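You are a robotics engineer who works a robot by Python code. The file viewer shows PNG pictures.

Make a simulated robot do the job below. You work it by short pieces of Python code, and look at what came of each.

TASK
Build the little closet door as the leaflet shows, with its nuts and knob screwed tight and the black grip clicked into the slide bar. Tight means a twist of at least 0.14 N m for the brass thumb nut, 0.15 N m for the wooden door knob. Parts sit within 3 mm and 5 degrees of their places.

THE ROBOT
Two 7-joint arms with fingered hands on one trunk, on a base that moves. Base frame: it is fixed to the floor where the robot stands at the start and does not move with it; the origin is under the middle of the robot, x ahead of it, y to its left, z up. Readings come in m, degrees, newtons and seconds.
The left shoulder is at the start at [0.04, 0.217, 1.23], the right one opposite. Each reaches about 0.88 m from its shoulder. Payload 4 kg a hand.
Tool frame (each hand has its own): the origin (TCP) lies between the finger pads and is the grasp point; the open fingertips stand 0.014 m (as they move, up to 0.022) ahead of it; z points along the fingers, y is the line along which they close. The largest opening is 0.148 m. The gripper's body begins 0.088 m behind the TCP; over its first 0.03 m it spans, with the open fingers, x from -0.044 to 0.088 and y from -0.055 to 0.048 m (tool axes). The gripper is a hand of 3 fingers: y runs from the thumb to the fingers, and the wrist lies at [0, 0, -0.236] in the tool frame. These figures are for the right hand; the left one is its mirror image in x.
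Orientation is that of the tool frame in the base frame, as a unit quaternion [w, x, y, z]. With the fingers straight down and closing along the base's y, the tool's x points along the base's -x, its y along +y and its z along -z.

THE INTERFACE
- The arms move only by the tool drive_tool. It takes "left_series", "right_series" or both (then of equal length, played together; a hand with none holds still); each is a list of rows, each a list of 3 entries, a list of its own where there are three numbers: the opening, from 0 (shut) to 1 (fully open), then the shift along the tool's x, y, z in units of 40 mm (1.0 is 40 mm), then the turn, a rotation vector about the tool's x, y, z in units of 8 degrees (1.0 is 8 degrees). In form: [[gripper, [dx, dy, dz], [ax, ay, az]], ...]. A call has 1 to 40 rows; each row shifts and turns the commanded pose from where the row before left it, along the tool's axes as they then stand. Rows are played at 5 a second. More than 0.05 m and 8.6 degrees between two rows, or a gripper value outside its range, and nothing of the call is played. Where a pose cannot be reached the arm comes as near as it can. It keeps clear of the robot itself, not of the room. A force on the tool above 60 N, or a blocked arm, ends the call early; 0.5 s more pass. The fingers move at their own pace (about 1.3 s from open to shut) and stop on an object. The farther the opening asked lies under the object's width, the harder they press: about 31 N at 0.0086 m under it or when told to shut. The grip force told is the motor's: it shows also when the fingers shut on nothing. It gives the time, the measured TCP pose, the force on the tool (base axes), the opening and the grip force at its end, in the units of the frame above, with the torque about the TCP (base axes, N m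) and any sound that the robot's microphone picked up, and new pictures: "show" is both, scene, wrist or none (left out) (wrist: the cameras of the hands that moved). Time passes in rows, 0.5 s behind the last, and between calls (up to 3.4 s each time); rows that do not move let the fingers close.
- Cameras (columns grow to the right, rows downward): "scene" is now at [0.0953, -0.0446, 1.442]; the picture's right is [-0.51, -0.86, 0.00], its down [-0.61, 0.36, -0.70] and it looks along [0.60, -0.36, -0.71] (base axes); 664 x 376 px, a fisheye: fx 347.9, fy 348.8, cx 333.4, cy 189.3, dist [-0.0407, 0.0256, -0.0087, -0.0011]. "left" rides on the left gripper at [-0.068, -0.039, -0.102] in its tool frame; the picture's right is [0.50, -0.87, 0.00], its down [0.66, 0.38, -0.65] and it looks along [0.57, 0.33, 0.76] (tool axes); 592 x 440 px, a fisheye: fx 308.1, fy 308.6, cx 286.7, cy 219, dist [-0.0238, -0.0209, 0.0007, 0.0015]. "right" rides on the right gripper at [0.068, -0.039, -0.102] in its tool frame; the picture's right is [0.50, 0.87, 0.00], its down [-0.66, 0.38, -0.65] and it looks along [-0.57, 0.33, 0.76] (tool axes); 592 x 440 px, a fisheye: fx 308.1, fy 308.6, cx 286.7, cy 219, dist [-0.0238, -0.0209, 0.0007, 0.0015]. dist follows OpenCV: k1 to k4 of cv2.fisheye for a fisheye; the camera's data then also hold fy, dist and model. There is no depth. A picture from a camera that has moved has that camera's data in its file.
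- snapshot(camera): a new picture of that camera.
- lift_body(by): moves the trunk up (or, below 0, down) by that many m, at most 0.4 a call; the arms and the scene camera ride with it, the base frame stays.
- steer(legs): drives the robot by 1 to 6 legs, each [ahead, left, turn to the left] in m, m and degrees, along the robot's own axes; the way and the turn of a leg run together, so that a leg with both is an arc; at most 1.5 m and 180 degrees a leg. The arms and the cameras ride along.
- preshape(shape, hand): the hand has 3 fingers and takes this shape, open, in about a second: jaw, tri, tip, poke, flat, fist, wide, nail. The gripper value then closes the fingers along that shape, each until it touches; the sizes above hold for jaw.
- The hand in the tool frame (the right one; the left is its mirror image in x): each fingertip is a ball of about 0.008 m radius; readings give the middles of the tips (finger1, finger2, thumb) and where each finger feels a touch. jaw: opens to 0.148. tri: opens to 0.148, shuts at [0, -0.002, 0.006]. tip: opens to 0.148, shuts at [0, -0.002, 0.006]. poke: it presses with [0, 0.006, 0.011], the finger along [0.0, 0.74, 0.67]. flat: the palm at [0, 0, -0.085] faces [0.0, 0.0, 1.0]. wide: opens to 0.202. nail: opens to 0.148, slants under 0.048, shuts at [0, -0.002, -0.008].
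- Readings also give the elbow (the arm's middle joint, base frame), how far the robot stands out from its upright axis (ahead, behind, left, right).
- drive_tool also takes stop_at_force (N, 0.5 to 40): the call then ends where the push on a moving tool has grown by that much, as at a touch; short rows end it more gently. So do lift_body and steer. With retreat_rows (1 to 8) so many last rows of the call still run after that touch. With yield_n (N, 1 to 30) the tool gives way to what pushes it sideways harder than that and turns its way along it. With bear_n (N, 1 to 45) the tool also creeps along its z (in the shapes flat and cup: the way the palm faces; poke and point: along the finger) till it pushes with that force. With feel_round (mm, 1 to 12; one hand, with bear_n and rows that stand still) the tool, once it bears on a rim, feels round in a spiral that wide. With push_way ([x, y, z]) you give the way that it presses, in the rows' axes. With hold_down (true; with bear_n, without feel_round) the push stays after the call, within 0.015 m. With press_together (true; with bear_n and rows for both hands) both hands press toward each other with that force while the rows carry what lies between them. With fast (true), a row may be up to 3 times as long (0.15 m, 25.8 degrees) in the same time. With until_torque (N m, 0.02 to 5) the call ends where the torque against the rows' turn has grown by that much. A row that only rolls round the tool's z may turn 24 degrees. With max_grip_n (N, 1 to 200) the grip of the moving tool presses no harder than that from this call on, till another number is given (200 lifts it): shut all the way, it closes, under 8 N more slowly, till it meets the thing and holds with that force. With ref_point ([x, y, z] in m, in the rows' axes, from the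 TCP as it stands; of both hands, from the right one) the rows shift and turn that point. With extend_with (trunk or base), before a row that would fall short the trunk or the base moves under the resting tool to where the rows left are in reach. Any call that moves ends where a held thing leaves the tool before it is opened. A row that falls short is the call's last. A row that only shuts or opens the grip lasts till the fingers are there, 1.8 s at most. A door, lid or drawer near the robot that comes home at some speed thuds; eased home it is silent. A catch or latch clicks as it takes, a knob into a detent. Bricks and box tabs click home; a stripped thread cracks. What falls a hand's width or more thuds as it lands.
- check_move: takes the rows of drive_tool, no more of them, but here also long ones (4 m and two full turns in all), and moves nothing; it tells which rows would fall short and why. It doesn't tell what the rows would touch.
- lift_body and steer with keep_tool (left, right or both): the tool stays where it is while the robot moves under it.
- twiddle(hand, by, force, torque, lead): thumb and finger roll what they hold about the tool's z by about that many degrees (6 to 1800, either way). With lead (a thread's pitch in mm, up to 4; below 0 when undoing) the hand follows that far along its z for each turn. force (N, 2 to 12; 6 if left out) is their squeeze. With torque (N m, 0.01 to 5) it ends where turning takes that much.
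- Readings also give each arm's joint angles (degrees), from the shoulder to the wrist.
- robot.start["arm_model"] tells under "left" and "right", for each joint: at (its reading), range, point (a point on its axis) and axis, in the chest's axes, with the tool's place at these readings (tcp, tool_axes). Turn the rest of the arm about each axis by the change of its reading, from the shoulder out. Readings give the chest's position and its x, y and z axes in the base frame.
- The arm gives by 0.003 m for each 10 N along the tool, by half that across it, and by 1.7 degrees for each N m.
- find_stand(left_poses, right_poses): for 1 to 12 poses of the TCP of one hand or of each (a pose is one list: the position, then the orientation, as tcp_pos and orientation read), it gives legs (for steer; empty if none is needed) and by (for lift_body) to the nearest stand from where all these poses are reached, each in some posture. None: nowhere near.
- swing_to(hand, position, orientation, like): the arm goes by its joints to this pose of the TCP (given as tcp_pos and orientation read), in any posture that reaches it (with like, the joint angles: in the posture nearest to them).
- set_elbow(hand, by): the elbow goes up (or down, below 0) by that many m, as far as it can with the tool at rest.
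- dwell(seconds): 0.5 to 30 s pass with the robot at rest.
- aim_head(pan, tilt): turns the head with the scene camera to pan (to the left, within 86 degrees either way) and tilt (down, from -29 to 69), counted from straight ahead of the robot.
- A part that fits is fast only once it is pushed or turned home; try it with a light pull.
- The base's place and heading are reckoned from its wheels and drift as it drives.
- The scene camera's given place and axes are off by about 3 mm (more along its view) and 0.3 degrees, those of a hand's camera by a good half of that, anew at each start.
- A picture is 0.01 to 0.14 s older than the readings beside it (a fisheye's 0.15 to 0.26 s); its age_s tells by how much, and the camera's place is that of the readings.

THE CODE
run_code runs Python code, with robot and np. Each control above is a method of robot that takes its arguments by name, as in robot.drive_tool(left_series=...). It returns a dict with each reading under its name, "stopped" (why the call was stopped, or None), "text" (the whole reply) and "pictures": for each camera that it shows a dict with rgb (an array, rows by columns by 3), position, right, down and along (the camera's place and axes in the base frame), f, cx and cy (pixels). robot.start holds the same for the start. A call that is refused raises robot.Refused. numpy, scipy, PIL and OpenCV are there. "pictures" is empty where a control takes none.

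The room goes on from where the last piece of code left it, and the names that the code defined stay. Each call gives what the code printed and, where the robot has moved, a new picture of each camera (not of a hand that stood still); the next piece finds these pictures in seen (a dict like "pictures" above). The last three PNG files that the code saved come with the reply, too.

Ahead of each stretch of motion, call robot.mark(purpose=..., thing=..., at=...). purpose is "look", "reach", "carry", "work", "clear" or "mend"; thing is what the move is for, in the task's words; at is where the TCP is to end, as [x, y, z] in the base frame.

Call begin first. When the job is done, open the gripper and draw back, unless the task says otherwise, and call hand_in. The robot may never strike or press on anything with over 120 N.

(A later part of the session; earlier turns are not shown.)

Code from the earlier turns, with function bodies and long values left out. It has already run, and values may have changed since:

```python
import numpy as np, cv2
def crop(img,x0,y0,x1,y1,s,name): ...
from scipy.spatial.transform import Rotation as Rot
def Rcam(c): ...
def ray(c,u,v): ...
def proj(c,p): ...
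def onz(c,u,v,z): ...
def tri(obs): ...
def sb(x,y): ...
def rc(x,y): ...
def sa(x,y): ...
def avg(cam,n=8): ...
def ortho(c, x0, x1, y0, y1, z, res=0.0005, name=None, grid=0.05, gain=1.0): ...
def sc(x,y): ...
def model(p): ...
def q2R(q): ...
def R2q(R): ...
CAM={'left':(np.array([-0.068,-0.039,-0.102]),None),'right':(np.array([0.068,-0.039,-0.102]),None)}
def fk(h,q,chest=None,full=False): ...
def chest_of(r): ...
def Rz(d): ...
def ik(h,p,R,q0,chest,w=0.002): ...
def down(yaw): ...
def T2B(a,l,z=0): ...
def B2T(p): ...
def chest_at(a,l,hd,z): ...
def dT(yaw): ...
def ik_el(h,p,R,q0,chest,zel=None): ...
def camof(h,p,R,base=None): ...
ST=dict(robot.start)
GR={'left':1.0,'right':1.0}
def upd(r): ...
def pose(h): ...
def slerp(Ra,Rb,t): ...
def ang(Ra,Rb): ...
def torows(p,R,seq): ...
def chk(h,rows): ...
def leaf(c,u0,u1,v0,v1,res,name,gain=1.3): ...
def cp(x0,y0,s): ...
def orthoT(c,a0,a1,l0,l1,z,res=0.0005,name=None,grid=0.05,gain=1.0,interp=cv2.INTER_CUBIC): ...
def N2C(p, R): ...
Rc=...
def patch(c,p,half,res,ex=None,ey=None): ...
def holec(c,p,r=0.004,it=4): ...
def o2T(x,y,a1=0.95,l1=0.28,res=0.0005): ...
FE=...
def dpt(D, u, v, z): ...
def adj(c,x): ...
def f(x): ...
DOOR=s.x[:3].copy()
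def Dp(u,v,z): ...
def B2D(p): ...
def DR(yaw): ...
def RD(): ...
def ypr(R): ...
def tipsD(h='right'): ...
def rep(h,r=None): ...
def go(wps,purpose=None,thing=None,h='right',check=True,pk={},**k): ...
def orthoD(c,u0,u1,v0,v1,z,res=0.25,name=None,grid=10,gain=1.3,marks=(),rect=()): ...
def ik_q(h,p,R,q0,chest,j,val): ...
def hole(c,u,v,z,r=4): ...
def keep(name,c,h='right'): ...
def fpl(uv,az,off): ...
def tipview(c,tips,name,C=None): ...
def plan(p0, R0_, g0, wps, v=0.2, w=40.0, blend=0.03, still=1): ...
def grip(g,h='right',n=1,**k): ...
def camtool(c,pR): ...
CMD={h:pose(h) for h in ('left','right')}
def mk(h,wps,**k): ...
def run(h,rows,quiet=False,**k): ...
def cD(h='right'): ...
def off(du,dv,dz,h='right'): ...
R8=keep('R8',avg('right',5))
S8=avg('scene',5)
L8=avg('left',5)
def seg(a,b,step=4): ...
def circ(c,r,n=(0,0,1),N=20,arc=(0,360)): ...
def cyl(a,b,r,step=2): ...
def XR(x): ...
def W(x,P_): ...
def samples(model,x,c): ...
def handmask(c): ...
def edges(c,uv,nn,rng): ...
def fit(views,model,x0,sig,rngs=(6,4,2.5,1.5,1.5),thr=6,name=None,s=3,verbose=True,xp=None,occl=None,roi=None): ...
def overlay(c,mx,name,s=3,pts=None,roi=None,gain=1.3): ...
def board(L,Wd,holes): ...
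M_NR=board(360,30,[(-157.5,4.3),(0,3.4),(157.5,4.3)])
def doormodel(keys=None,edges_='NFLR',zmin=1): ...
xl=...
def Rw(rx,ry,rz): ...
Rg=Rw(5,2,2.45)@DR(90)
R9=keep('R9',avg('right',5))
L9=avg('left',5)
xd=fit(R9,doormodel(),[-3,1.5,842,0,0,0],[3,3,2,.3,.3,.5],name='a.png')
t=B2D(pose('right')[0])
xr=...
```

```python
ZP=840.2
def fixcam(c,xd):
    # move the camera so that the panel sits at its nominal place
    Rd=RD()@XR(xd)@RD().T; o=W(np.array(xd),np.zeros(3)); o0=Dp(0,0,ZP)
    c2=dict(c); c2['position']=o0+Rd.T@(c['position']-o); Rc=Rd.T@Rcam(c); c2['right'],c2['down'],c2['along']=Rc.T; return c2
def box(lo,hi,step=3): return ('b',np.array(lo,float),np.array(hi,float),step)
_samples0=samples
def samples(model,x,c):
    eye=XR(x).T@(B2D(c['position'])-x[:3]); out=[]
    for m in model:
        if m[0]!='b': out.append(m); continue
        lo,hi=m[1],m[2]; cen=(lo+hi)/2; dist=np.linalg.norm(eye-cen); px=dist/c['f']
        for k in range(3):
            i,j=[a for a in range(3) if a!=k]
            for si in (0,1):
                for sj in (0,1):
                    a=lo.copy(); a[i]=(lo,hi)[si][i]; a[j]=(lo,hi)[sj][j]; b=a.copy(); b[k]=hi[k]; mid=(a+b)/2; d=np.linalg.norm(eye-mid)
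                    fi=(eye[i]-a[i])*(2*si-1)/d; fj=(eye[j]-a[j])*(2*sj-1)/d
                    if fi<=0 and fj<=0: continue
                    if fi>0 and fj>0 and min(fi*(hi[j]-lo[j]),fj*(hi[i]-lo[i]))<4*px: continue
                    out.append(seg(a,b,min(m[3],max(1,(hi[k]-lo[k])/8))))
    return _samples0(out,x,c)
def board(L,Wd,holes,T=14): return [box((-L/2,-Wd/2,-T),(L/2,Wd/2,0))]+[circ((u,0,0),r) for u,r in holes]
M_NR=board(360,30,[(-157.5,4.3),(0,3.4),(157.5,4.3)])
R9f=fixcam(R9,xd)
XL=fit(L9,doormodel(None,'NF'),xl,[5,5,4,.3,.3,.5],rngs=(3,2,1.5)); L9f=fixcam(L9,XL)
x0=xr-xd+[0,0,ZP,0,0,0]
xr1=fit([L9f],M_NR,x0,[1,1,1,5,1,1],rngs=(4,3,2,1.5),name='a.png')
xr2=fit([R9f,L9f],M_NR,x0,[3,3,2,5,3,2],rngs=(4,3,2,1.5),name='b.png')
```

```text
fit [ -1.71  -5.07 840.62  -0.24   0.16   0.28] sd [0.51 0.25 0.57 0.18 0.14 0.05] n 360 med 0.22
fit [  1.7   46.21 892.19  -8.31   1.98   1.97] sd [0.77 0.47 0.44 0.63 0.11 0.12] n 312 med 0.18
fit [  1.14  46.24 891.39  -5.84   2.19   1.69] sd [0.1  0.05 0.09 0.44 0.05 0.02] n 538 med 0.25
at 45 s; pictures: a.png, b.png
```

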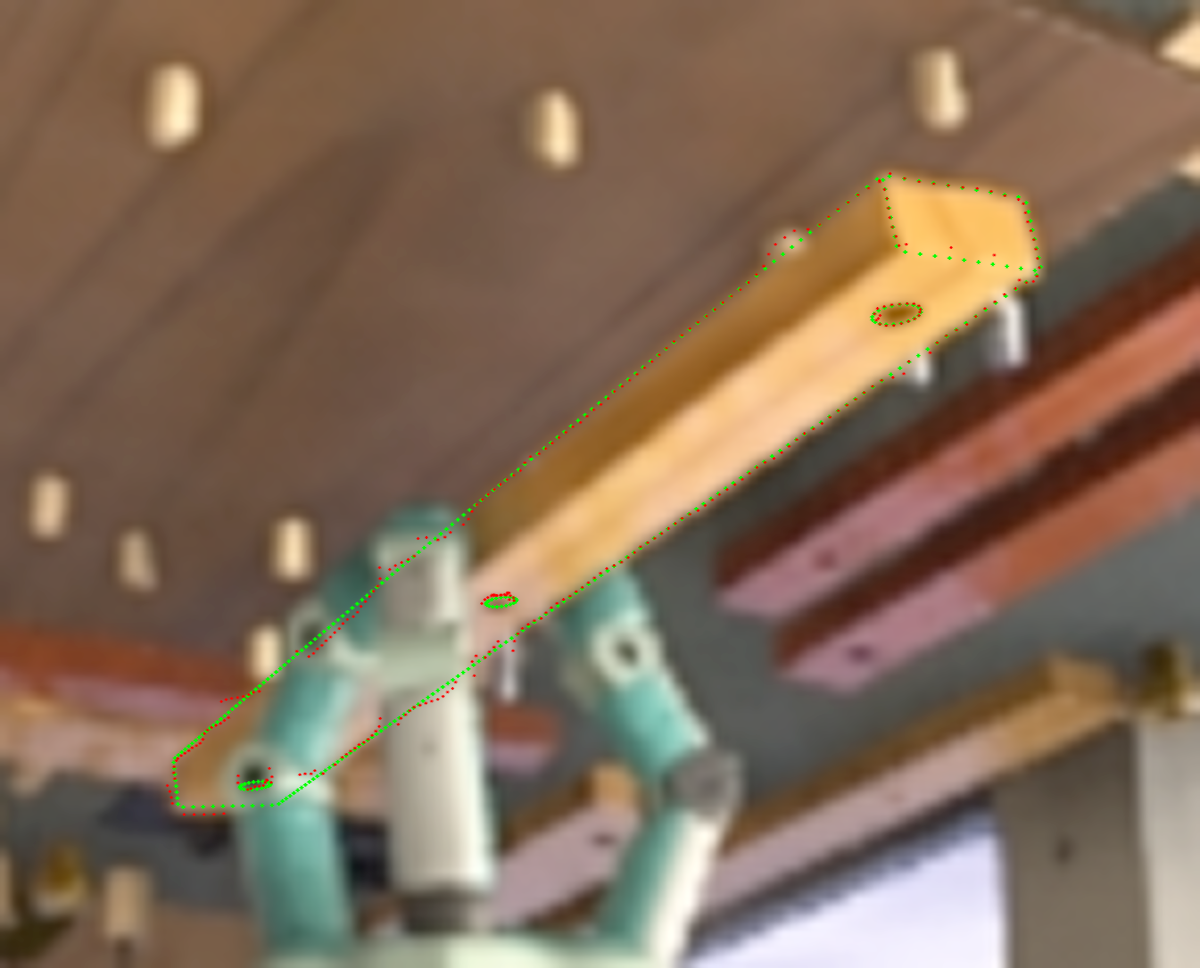

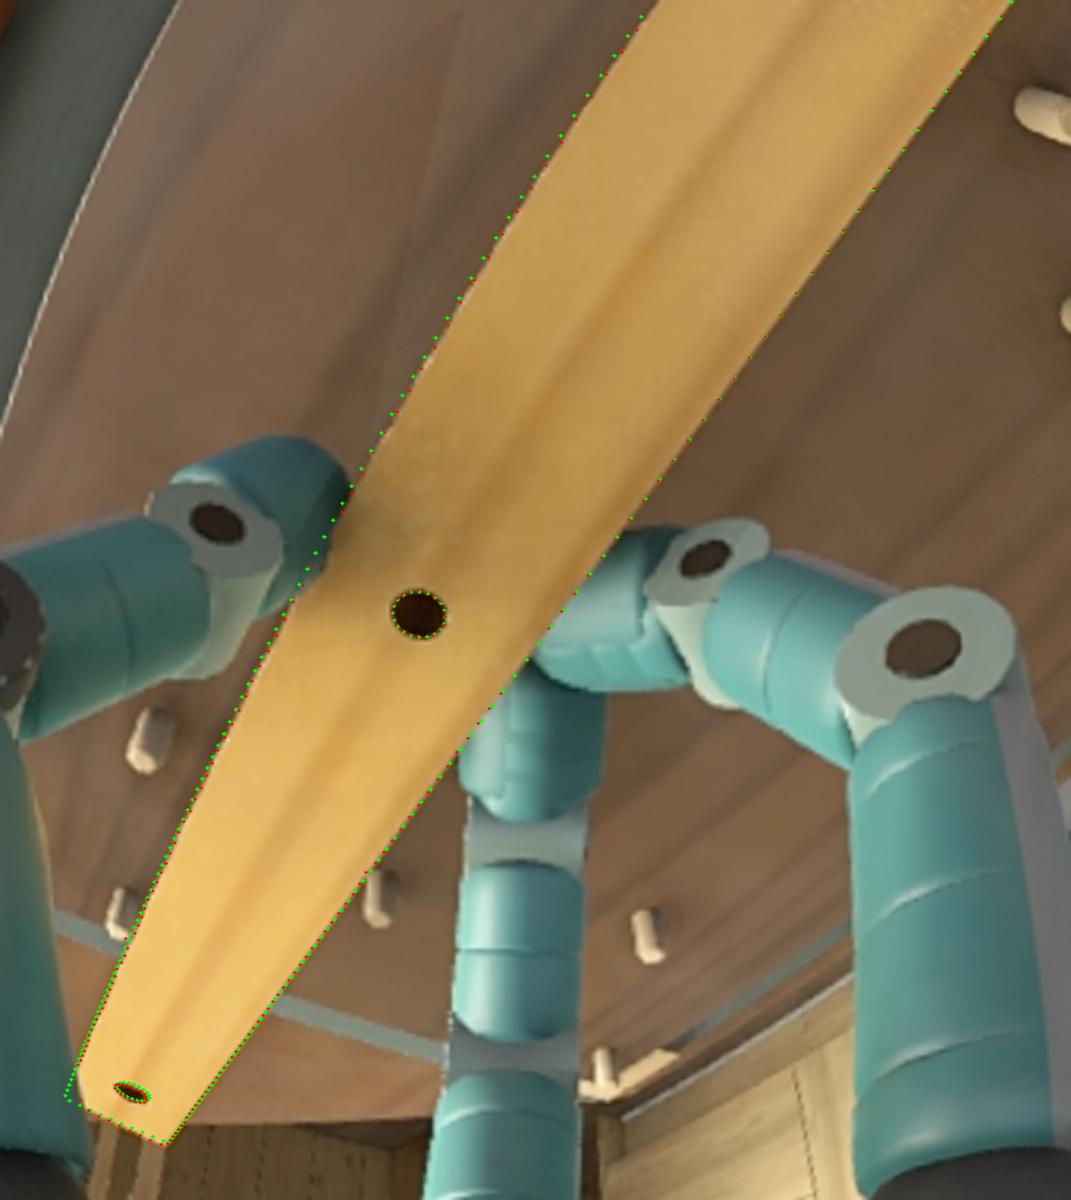

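```python
def objmove(xnow,xt,h='right'):
    # commanded tool pose that takes a held thing from pose xnow to xt (door frame)
    p,R=CMD[h]; xnow=np.array(xnow,float); xt=np.array(xt,float)
    M=RD()@XR(xt)@XR(xnow).T@RD().T
    return dict(p=W(xt,np.zeros(3))+M@(p-W(xnow,np.zeros(3))),R=M@R)
xn=[1.0,46.2,891.5,-8.3,2.1,1.7]
w1=objmove(xn,[0,-95,893,0,0,0]); w2=objmove(xn,[0,-105,888,0,0,0]); w2['v']=0.04
print(B2D(w2['p']))
rows=mk('right',[w1,w2],v=0.12,blend=0.005,still=2); print(robot.check_move(right_series=rows)['text'])
```

```text
[  -2.4431 -116.5956  883.5481]
every row is in reach
right fingertips at the last pose, as now bent (base frame): [[0.463, -0.092, 0.882], [0.467, -0.081, 0.881], [0.503, -0.096, 0.881]]
at 45 s; pictures: scene
```

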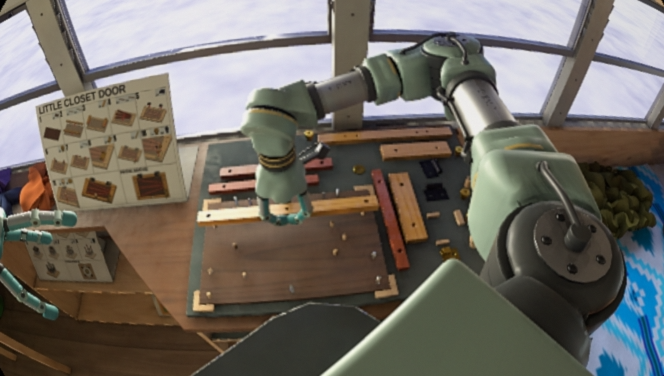

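```python
robot.mark(purpose='carry',thing='front rail',at=[float(x) for x in w2['p']])
run('right',rows)
XDR=xd.copy()
def look(name,keys=None,ed='NFLR',n=5,show=None,model=None):
    global XDR,XL
    c=keep(name,avg('right',n)); m=doormodel(keys,ed) if model is None else model
    xd=fit(c,m,[-2.5,0,842,0,0,0],[2.5,2.5,2,.25,.25,.4],rngs=(8,6,4,2.5,1.5,1.5),name=show); XDR=xd
    return fixcam(c,xd)
def lookL(keys=None,ed='NF',model=None,show=None):
    global XL
    c=avg('left',5); m=doormodel(keys,ed) if model is None else model
    XL=fit(c,m,XL,[2,2,2,.2,.2,.3],rngs=(3,2,1.5),name=show); return fixcam(c,XL)
ks=[k for k in FE if k not in('sK','sNR','dNL')]
Rf=look('R10',ks,'FL',show='a.png'); Lf=lookL(ks,'NF')
x1=fit([Lf],M_NR,[0,-105,888,0,0,0],[2,2,2,5,1,1],rngs=(5,4,3,2,1.5),name='c.png')
x2=fit([Rf,Lf],M_NR,[0,-105,888,x1[3],0,0],[3,3,2,1,3,2],rngs=(8,6,4,3,2,1.5),name='b.png')
```

```text
right t=47.4 D=[  -2.8 -117.3  883.3] yaw=89.74 lean=[2.15 8.13] gap=32.5 gf=19.8 Fuvz=[ 0.2  0.2 -1.3] Muvz=[0.01 0.   0.  ] q=[78, 35, -104, 141, -154, 113, 106] elz=1.16
   tips [[7.7, 10.5, -1.0], [-5.2, 10.6, 0.1], [-0.4, -28.4, 6.0]]
  | right_mean force: [-0.47, 0.09, -0.79]
  | right_touch: [[0.0055, 0.0068, 0.0005], [-0.0033, 0.0071, 0.0002], [0.0001, -0.0234, 0.0051]]
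fit [ -0.33  -1.07 841.97   0.1    0.     0.08] sd [0.53 0.3  0.46 0.14 0.14 0.2 ] n 106 med 0.25
fit [ -1.9   -4.94 840.53  -0.27   0.16   0.29] sd [0.44 0.26 0.59 0.16 0.14 0.05] n 311 med 0.21
fit [   2.57 -105.21  886.48    2.62   -0.38    0.1 ] sd [1.22 0.37 0.67 1.28 0.13 0.06] n 326 med 0.2
fit [  -1.22 -105.42  887.3     2.93    0.13    0.05] sd [0.11 0.03 0.11 0.44 0.05 0.02] n 534 med 0.28
at 47 s; pictures: scene, right, a.png, c.png, b.png
```

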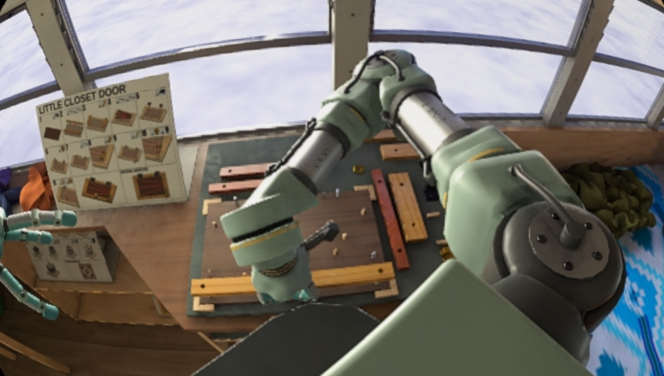

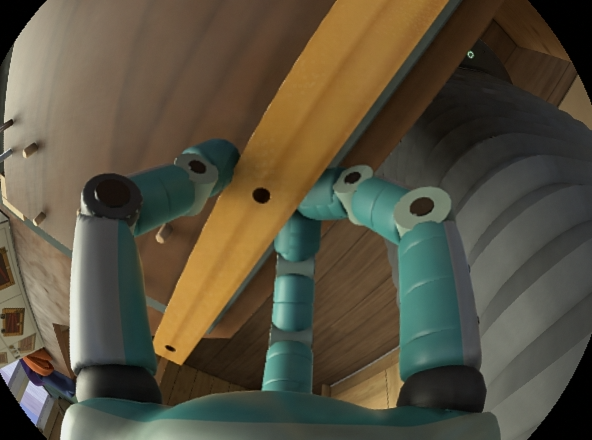

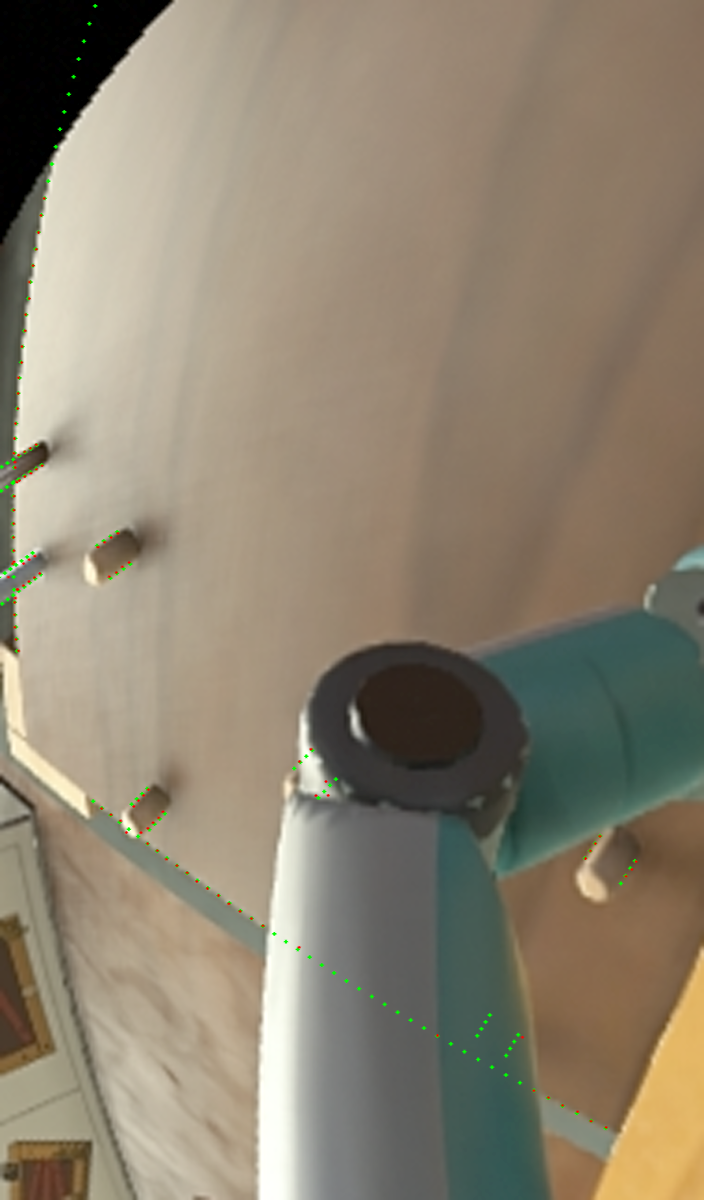

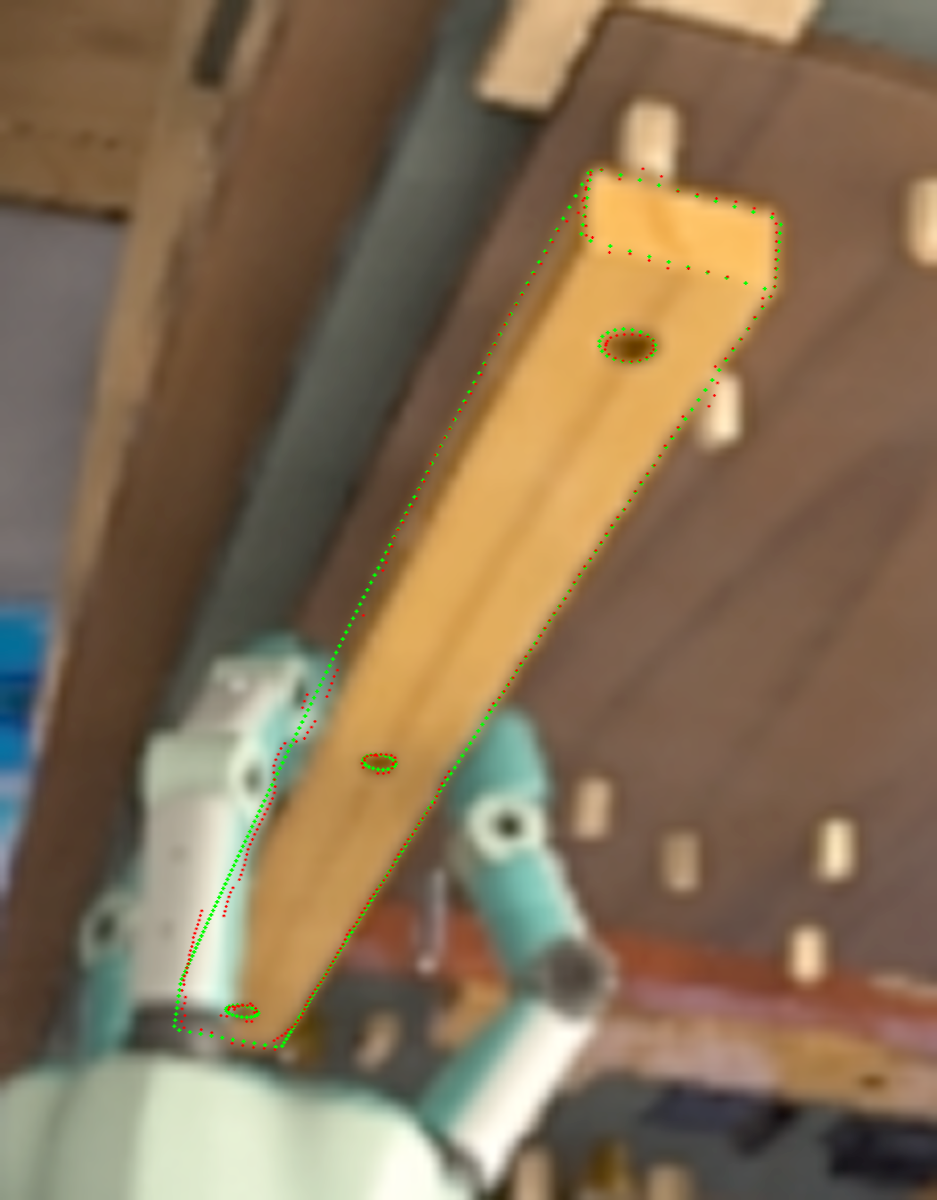

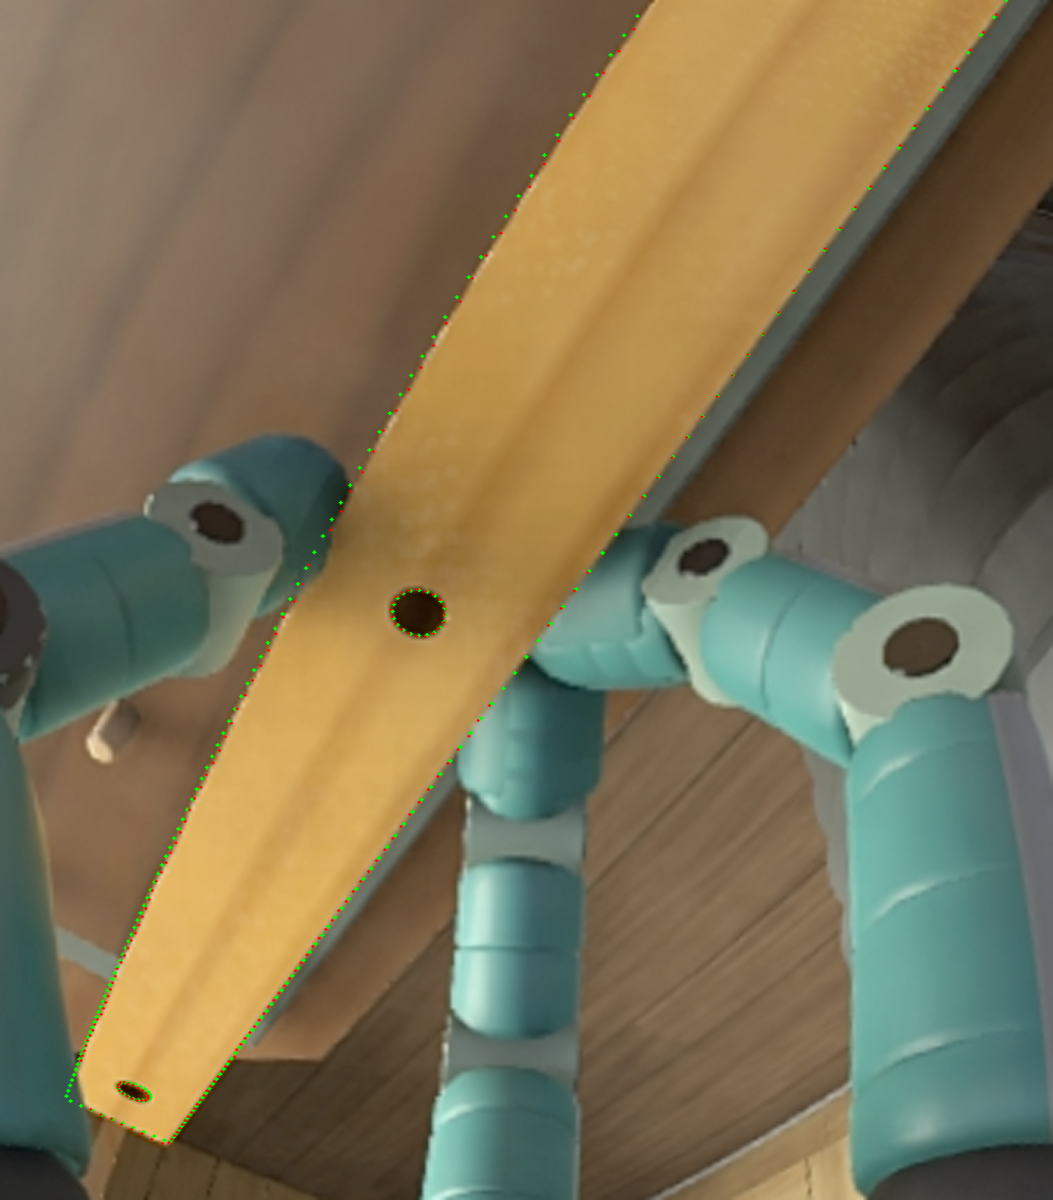

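```python
xn=np.array([-0.9,-105.3,887.3,1.0,0.1,0.05])
w1=objmove(xn,[0,-105,885,0,0,0]); w2=objmove(xn,[0,-105,853,0,0,0])
w1['v']=0.008; w2['v']=0.018
go([w1,w2],'carry','front rail',pk=dict(blend=0.0005,still=0),stop_at_force=4)
```

```text
right t=50.5 D=[  -1.5 -117.4  852.1] yaw=89.31 lean=[2.22 7.23] gap=32.8 gf=19.9 Fuvz=[-0.8 -1.8 -0.2] Muvz=[ 0.05  0.05 -0.03] q=[75, 36, -107, 138, -156, 109, 107] elz=1.14
   tips [[7.7, 10.5, -1.0], [-5.2, 10.6, 0.1], [-0.4, -28.4, 6.0]]
  STOPPED: stopped in row 12 (right hand): the force on the tool changed by as much as was asked; the commanded pose now lies on the row's line, as far along as the tool got
  | right_touch: [[0.006, 0.0068, 0.0004], [-0.0029, 0.0075, 0.0003], [-0.0005, -0.0235, 0.0057]]
  | stopped in row 12 (right hand): the force on the tool changed by as much as was asked; the commanded pose now lies on the row's line, as far along as the tool got
at 51 s; pictures: scene, right
```

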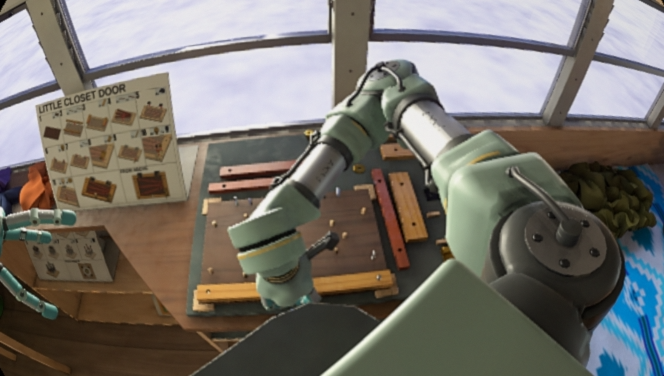

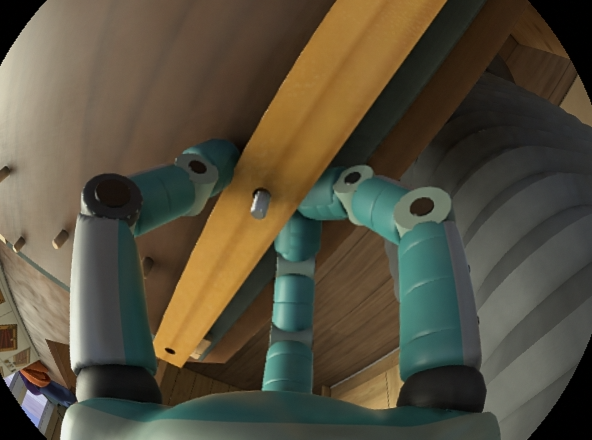

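```python
def downway(h='right'): return [float(x) for x in CMD[h][1].T@np.array([0,0,-1.])]
def still(n,h='right',g=None): return [[GR[h] if g is None else g,[0,0,0],[0,0,0]]]*n
Rf=look('R11',ks,'FL'); Lf=lookL(ks,'NF')
x2=fit([Rf,Lf],M_NR,[0,-105,856,0,0,0],[1,1,3,2,1,.3],rngs=(4,3,2,1.5))
robot.mark(purpose='work',thing='front rail',at=[float(x) for x in off(0,0,-2)])
r=run('right',still(6),bear_n=14,push_way=downway())
Rf=look('R12',ks,'FL'); Lf=lookL(ks,'NF')
x2=fit([Lf,Rf],M_NR,[0,-105,855,0,0,0],[1,1,3,2,1,.3],rngs=(4,3,2,1.5),name='a.png')
```

```text
fit [ -0.14  -0.56 842.95   0.04   0.05  -0.06] sd [0.72 0.37 0.8  0.2  0.23 0.23] n 52 med 0.22
fit [ -0.94  -3.25 841.71  -0.58   0.09   0.28] sd [0.48 0.27 0.61 0.16 0.15 0.06] n 308 med 0.34
fit [   0.04 -105.01  853.66    1.5     1.16    0.08] sd [0.13 0.07 0.13 0.35 0.05 0.02] n 540 med 0.29
right t=51.9 D=[  -2.2 -115.1  849.9] yaw=89.28 lean=[1.95 8.  ] gap=32.8 gf=20.5 Fuvz=[ 1.7 -2.2 13.5] Muvz=[ 0.4   0.05 -0.05] q=[75, 35, -107, 138, -157, 109, 107] elz=1.14
   tips [[7.7, 10.5, -1.0], [-3.5, 11.4, -0.1], [-0.4, -28.4, 6.0]]
  | right_mean force: [-1.85, -0.73, 10.57]
  | right_touch: [[0.006, 0.0072, 0.001], [-0.0033, 0.0063, 0.0005], [-0.0021, -0.0254, 0.0076]]
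fit [ -0.11  -0.69 842.55   0.12   0.03   0.01] sd [0.62 0.34 0.79 0.2  0.23 0.23] n 53 med 0.17
fit [  2.45  -2.16 840.41  -1.07   0.16  -0.31] sd [0.52 0.32 0.68 0.17 0.16 0.07] n 306 med 0.44
fit [  -1.92 -104.73  852.72   -1.88    1.2    -0.05] sd [0.18 0.04 0.13 0.69 0.05 0.02] n 469 med 0.34
at 52 s; pictures: scene, a.png
```

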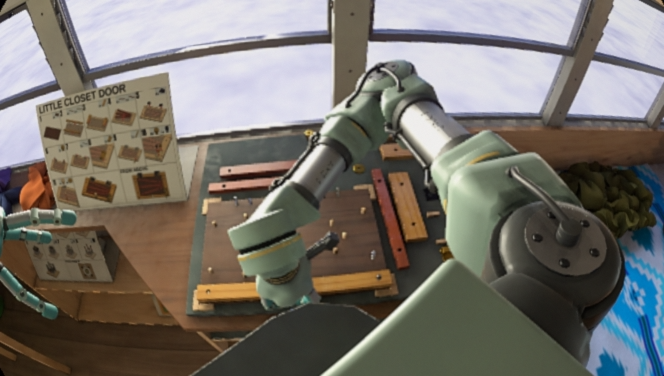

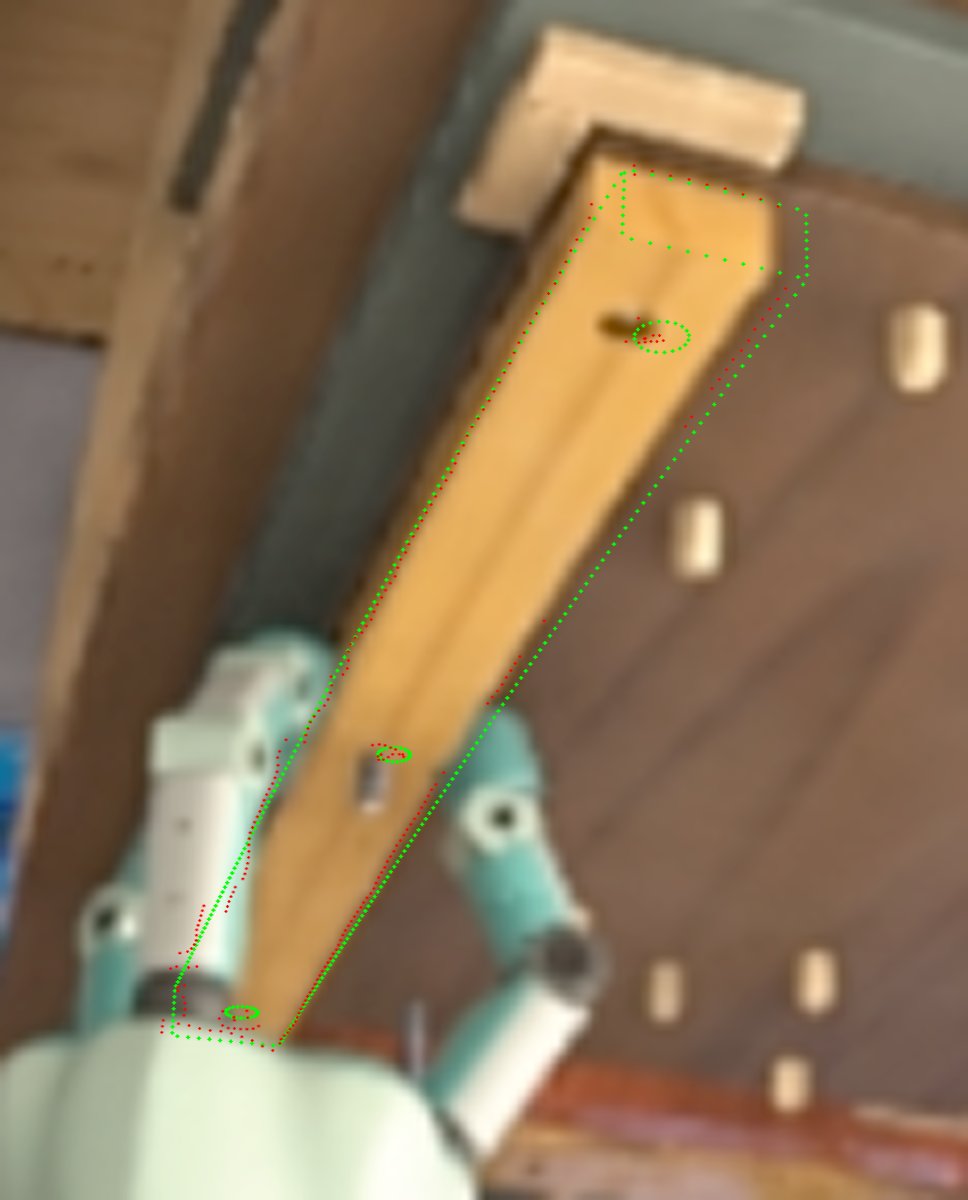

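```python
def release(g,thing,h='right',n=1):
    robot.mark(purpose='clear',thing=thing,at=[float(x) for x in CMD[h][0]]); return grip(g,h,n=n,quiet=True)
release(0.36,'front rail')
go([dict(p=off(0,0,42),v=0.1),dict(p=Dp(-50,-108,895),R=DR(90),g=0.0),dict(p=Dp(-157.5,-105,893)),dict(p=Dp(-157.5,-105,877),v=0.05)],'reach','front rail',pk=dict(v=0.15,blend=0.01,still=1),max_grip_n=200)
crop(avg('left',3)['rgb'],200,30,300,130,10,'a.png')
```

```text
right t=58.0 D=[-156.4 -107.4  873.4] yaw=90.06 lean=[ 0.5  -0.67] gap=0.0 gf=31.1 Fuvz=[ 0.4 -0.4 -0.1] Muvz=[-0.01 -0.    0.02] q=[76, 20, -95, 110, -137, 103, 93] elz=1.15
   tips [[4.8, 3.7, 6.2], [-5.9, 3.2, 5.4], [-0.1, -4.0, 4.5]]
at 58 s; pictures: scene, right, a.png
```

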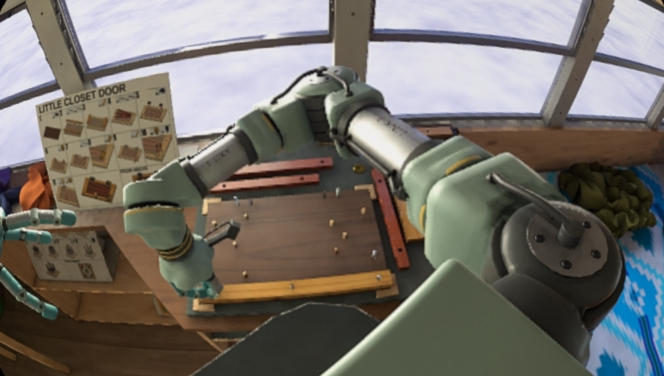

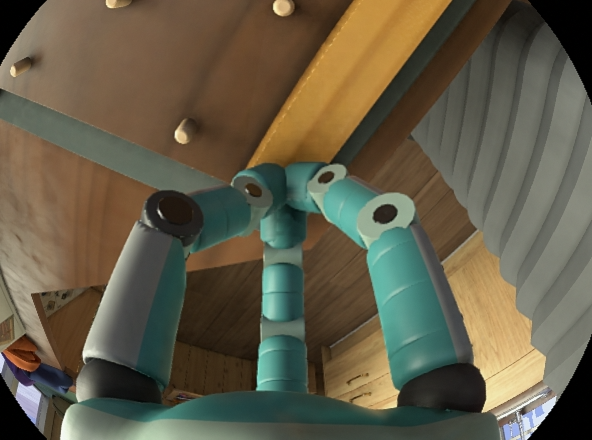

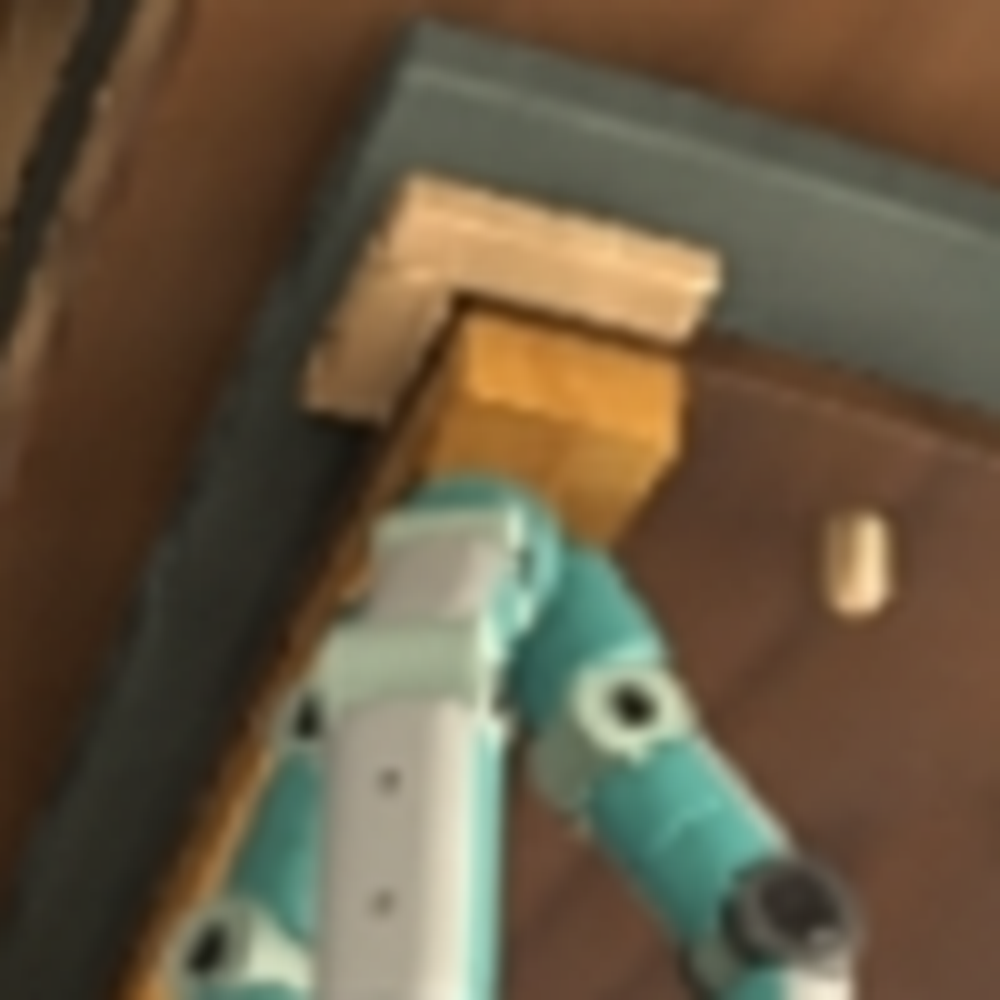

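```python
def sync(h='right'):
    p,R=pose(h); F=R.T@np.array(ST[h+'_ft_force']); M=np.array(ST[h+'_torque'])
    if np.linalg.norm(F)<2.5: F=F*0; M=M*0
    CMD[h]=(p-R@(F*[1.5e-4,1.5e-4,3e-4]),Rot.from_rotvec(-np.radians(1.7*M)).as_matrix()@R)
_run0=run
def run(h,rows,quiet=False,**k):
    r=_run0(h,rows,quiet,**k)
    if any(x in k for x in('bear_n','yield_n')) or np.linalg.norm(ST[h+'_ft_force'])>4: sync(h)
    return r
sync()
robot.mark(purpose='work',thing='front rail',at=[float(x) for x in Dp(-157.5,-105,868)])
go([dict(p=Dp(-157.5,-106,866))],pk=dict(v=0.015,still=0),stop_at_force=3)
r=run('right',still(8),bear_n=28)
crop(avg('left',3)['rgb'],200,30,300,130,10,'a.png')
```

```text
right t=59.3 D=[-156.5 -105.3  871.1] yaw=90.06 lean=[ 0.66 -0.65] gap=0.0 gf=31.0 Fuvz=[ 0.5 -1.1  2. ] Muvz=[-0.01 -0.02  0.02] q=[76, 20, -95, 109, -137, 103, 93] elz=1.14
   tips [[4.8, 3.7, 6.2], [-5.9, 3.2, 5.4], [-0.1, -4.0, 4.5]]
  STOPPED: stopped in row 4 (right hand): the force on the tool changed by as much as was asked; the commanded pose now lies on the row's line, as far along as the tool got
  | stopped in row 4 (right hand): the force on the tool changed by as much as was asked; the commanded pose now lies on the row's line, as far along as the tool got
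right t=61.2 D=[-157.  -106.9  868.7] yaw=90.06 lean=[ 0.34 -0.69] gap=0.0 gf=31.0 Fuvz=[ 4.4 -0.4 27.3] Muvz=[-0.03 -0.11  0.02] q=[76, 20, -95, 108, -137, 102, 93] elz=1.14
   tips [[4.8, 3.7, 6.2], [-5.9, 3.2, 5.4], [-0.1, -4.0, 4.5]]
  | right_mean force: [-0.99, -3.15, 22.21]
at 61 s; pictures: scene, right, a.png
```

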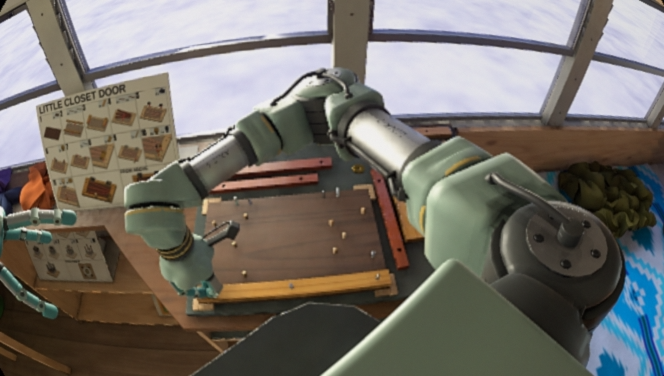

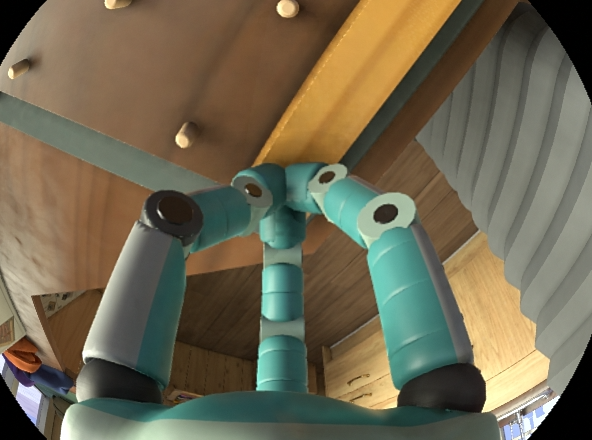

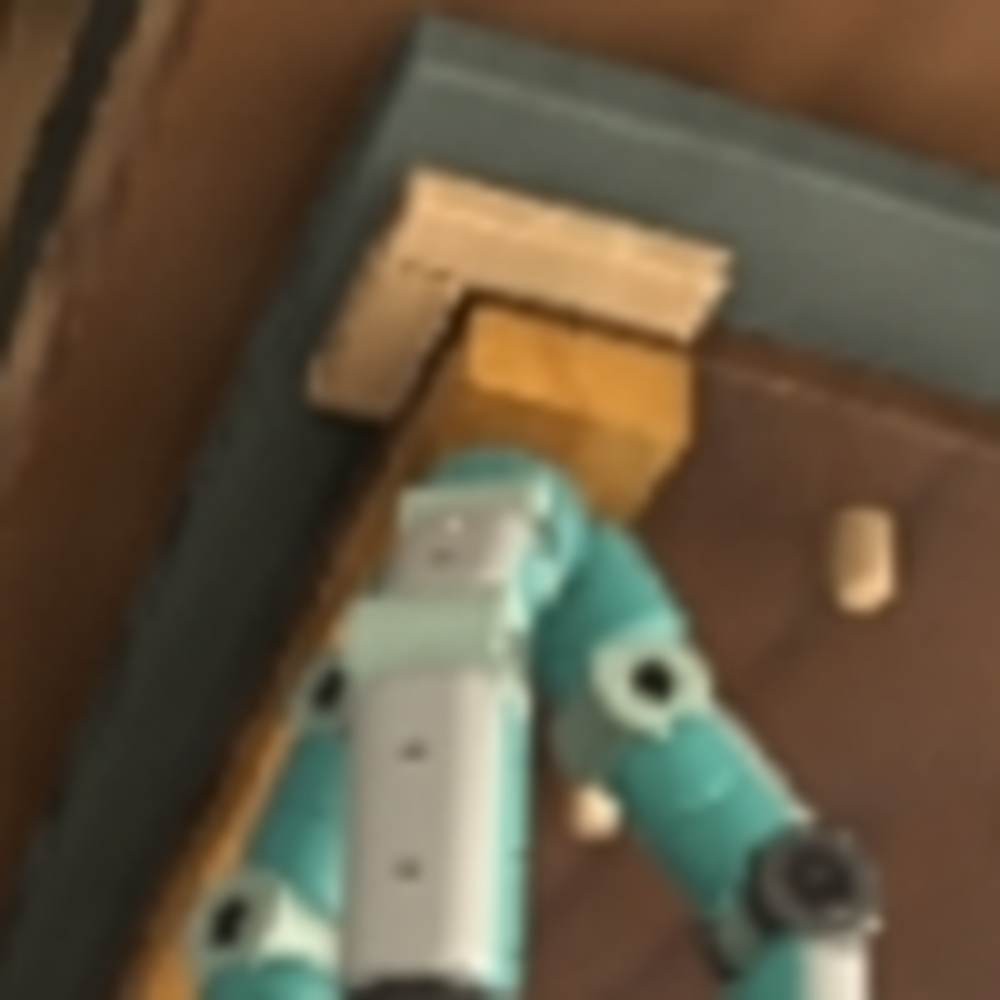

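```python
ECAM=np.array([1.7,2.1,1.8])/1000
_avg0=avg
def avg(cam,n=5):
    c=_avg0(cam,n)
    if cam=='right': c['position']=c['position']+Rcam(c)@CAM['right'][1].T@ECAM
    return c
DOOR[:2]=Dp(-0.75,-2.9,0)[:2]; XL=np.array([-1.9+.75,-4.94+2.9,840.53,-0.27,0.16,0.29])
def look(name,keys=None,ed='NFLR',n=5,show=None,model=None):
    global XDR
    c=keep(name,avg('right',n)); m=doormodel(keys,ed) if model is None else model
    xd=fit(c,m,[0,0,ZP,0,0,0],[2,2,1.5,.25,.25,.35],rngs=(6,4,2.5,1.5,1.5),name=show); XDR=xd
    return fixcam(c,xd)
robot.mark(purpose='clear',thing='front rail',at=[float(x) for x in off(0,0,45)])
go([dict(p=Dp(-150,-100,910),R=DR(90),v=0.12),dict(p=Dp(240,255,935),g=0.39),dict(p=Dp(264,285,890),v=0.12)],'reach','back rail',pk=dict(v=0.28,blend=0.03,still=2))
Rc=keep('R13',avg('right'))
M_FR=board(360,30,[(-110,3.4),(-80,3.0),(80,3.0),(110,3.4)])
xf=fit(Rc,M_FR,[264,293.5,846,0,0,0],[3,3,1.5,.3,.3,1],rngs=(8,6,4,2.5,1.5),name='a.png')
print(tipsD())
```

```text
Traceback (most recent call last):
  File "code47", line 15, in <module>
    go([dict(p=Dp(-150,-100,910),R=DR(90),v=0.12),dict(p=Dp(240,255,935),g=0.39),dict(p=Dp(264,285,890),v=0.12)],'reach','back rail',pk=dict(v=0.28,blend=0.03,still=2))
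    ~~^^^^^^^^^^^^^^^^^^^^^^^^^^^^^^^^^^^^^^^^^^^^^^^^^^^^^^^^^^^^^^^^^^^^^^^^^^^^^^^^^^^^^^^^^^^^^^^^^^^^^^^^^^^^^^^^^^^^^^^^^^^^^^^^^^^^^^^^^^^^^^^^^^^^^^^^^^^^^^^^^^
  File "code22", line 27, in go
    return run(h,rows,**k)
  File "code46", line 8, in run
    r=_run0(h,rows,quiet,**k)
  File "code34", line 9, in run
    r=upd(robot.drive_tool(**{h+'_series':part},**k)); GR[h]=part[-1][0]
          ~~~~~~~~~~~~~~~~^^^^^^^^^^^^^^^^^^^^^^^^^^
Refused: row 4 steps farther than a row can; nothing moved
at 61 s; pictures: scene
```

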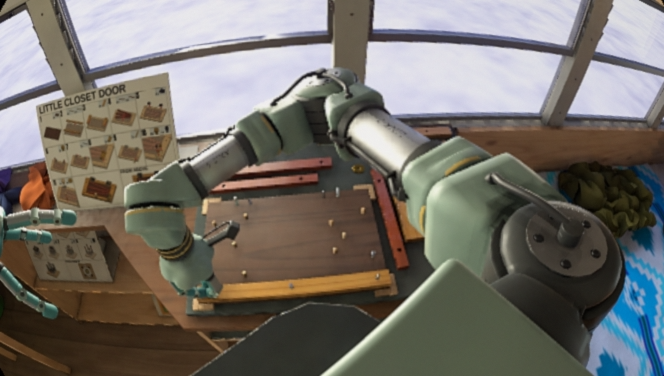

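```python
go([dict(p=Dp(-150,-100,910),R=DR(90),v=0.12),dict(p=Dp(240,255,935),g=0.39),dict(p=Dp(264,285,890),v=0.12)],'reach','back rail',pk=dict(v=0.24,blend=0.03,still=2))
Rc=keep('R13',avg('right'))
M_FR=board(360,30,[(-110,3.4),(-80,3.0),(80,3.0),(110,3.4)])
xf=fit(Rc,M_FR,[264,293.5,846,0,0,0],[3,3,1.5,.3,.3,1],rngs=(8,6,4,2.5,1.5),name='a.png')
print(tipsD())
L13=avg('left')
def placed(L,Wd,u,v,yaw=0,holes=(),T=14):
    # model of a seated board in panel coordinates (axis-aligned only for the box)
    if yaw==0: return [box((u-L/2,v-Wd/2,0),(u+L/2,v+Wd/2,T))]+[circ((u+a,v,T),r) for a,r in holes]
    if yaw==90: return [box((u-Wd/2,v-L/2,0),(u+Wd/2,v+L/2,T))]+[circ((u,v+a,T),r) for a,r in holes]
XL=fit(L13,doormodel(ks,'F'),XL,[2,2,2,.2,.2,.3],rngs=(3,2,1.5)); Lf=fixcam(L13,XL)
fit(Lf,M_NR,[0,-105,854.2,0,0,0],[.3,.3,3,1,1,.2],rngs=(3,2,1.5),name='b.png')
```

```text
right t=65.8 D=[264.2 288.  887.5] yaw=90.15 lean=[ 0.11 -0.23] gap=56.1 gf=0.1 Fuvz=[-0.3  0.   0.8] Muvz=[-0.02  0.01  0.01] q=[80, 64, -97, 54, -111, 89, -1] elz=1.19
   tips [[32.8, 19.2, 6.0], [-30.3, 18.0, 5.3], [-0.1, -37.4, 5.7]]
  | right_mean force: [-0.09, 0.07, -0.13]
fit [261.81 292.25 842.91  -0.52   0.59  -0.27] sd [0.22 0.09 0.25 0.26 0.11 0.04] n 257 med 0.26
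[[297.0568 268.8175 881.6417]
 [233.9526 269.8542 882.2126]
 [264.0079 325.3315 881.6498]]
fit [ -1.15  -1.02 840.47  -0.28   0.11   0.36] sd [0.6  0.35 0.6  0.19 0.15 0.06] n 244 med 0.27
fit [  -0.01 -104.58  853.41    1.89   -0.53   -0.02] sd [0.29 0.15 0.29 0.8  0.09 0.06] n 344 med 0.39
at 66 s; pictures: scene, right, a.png, b.png
```

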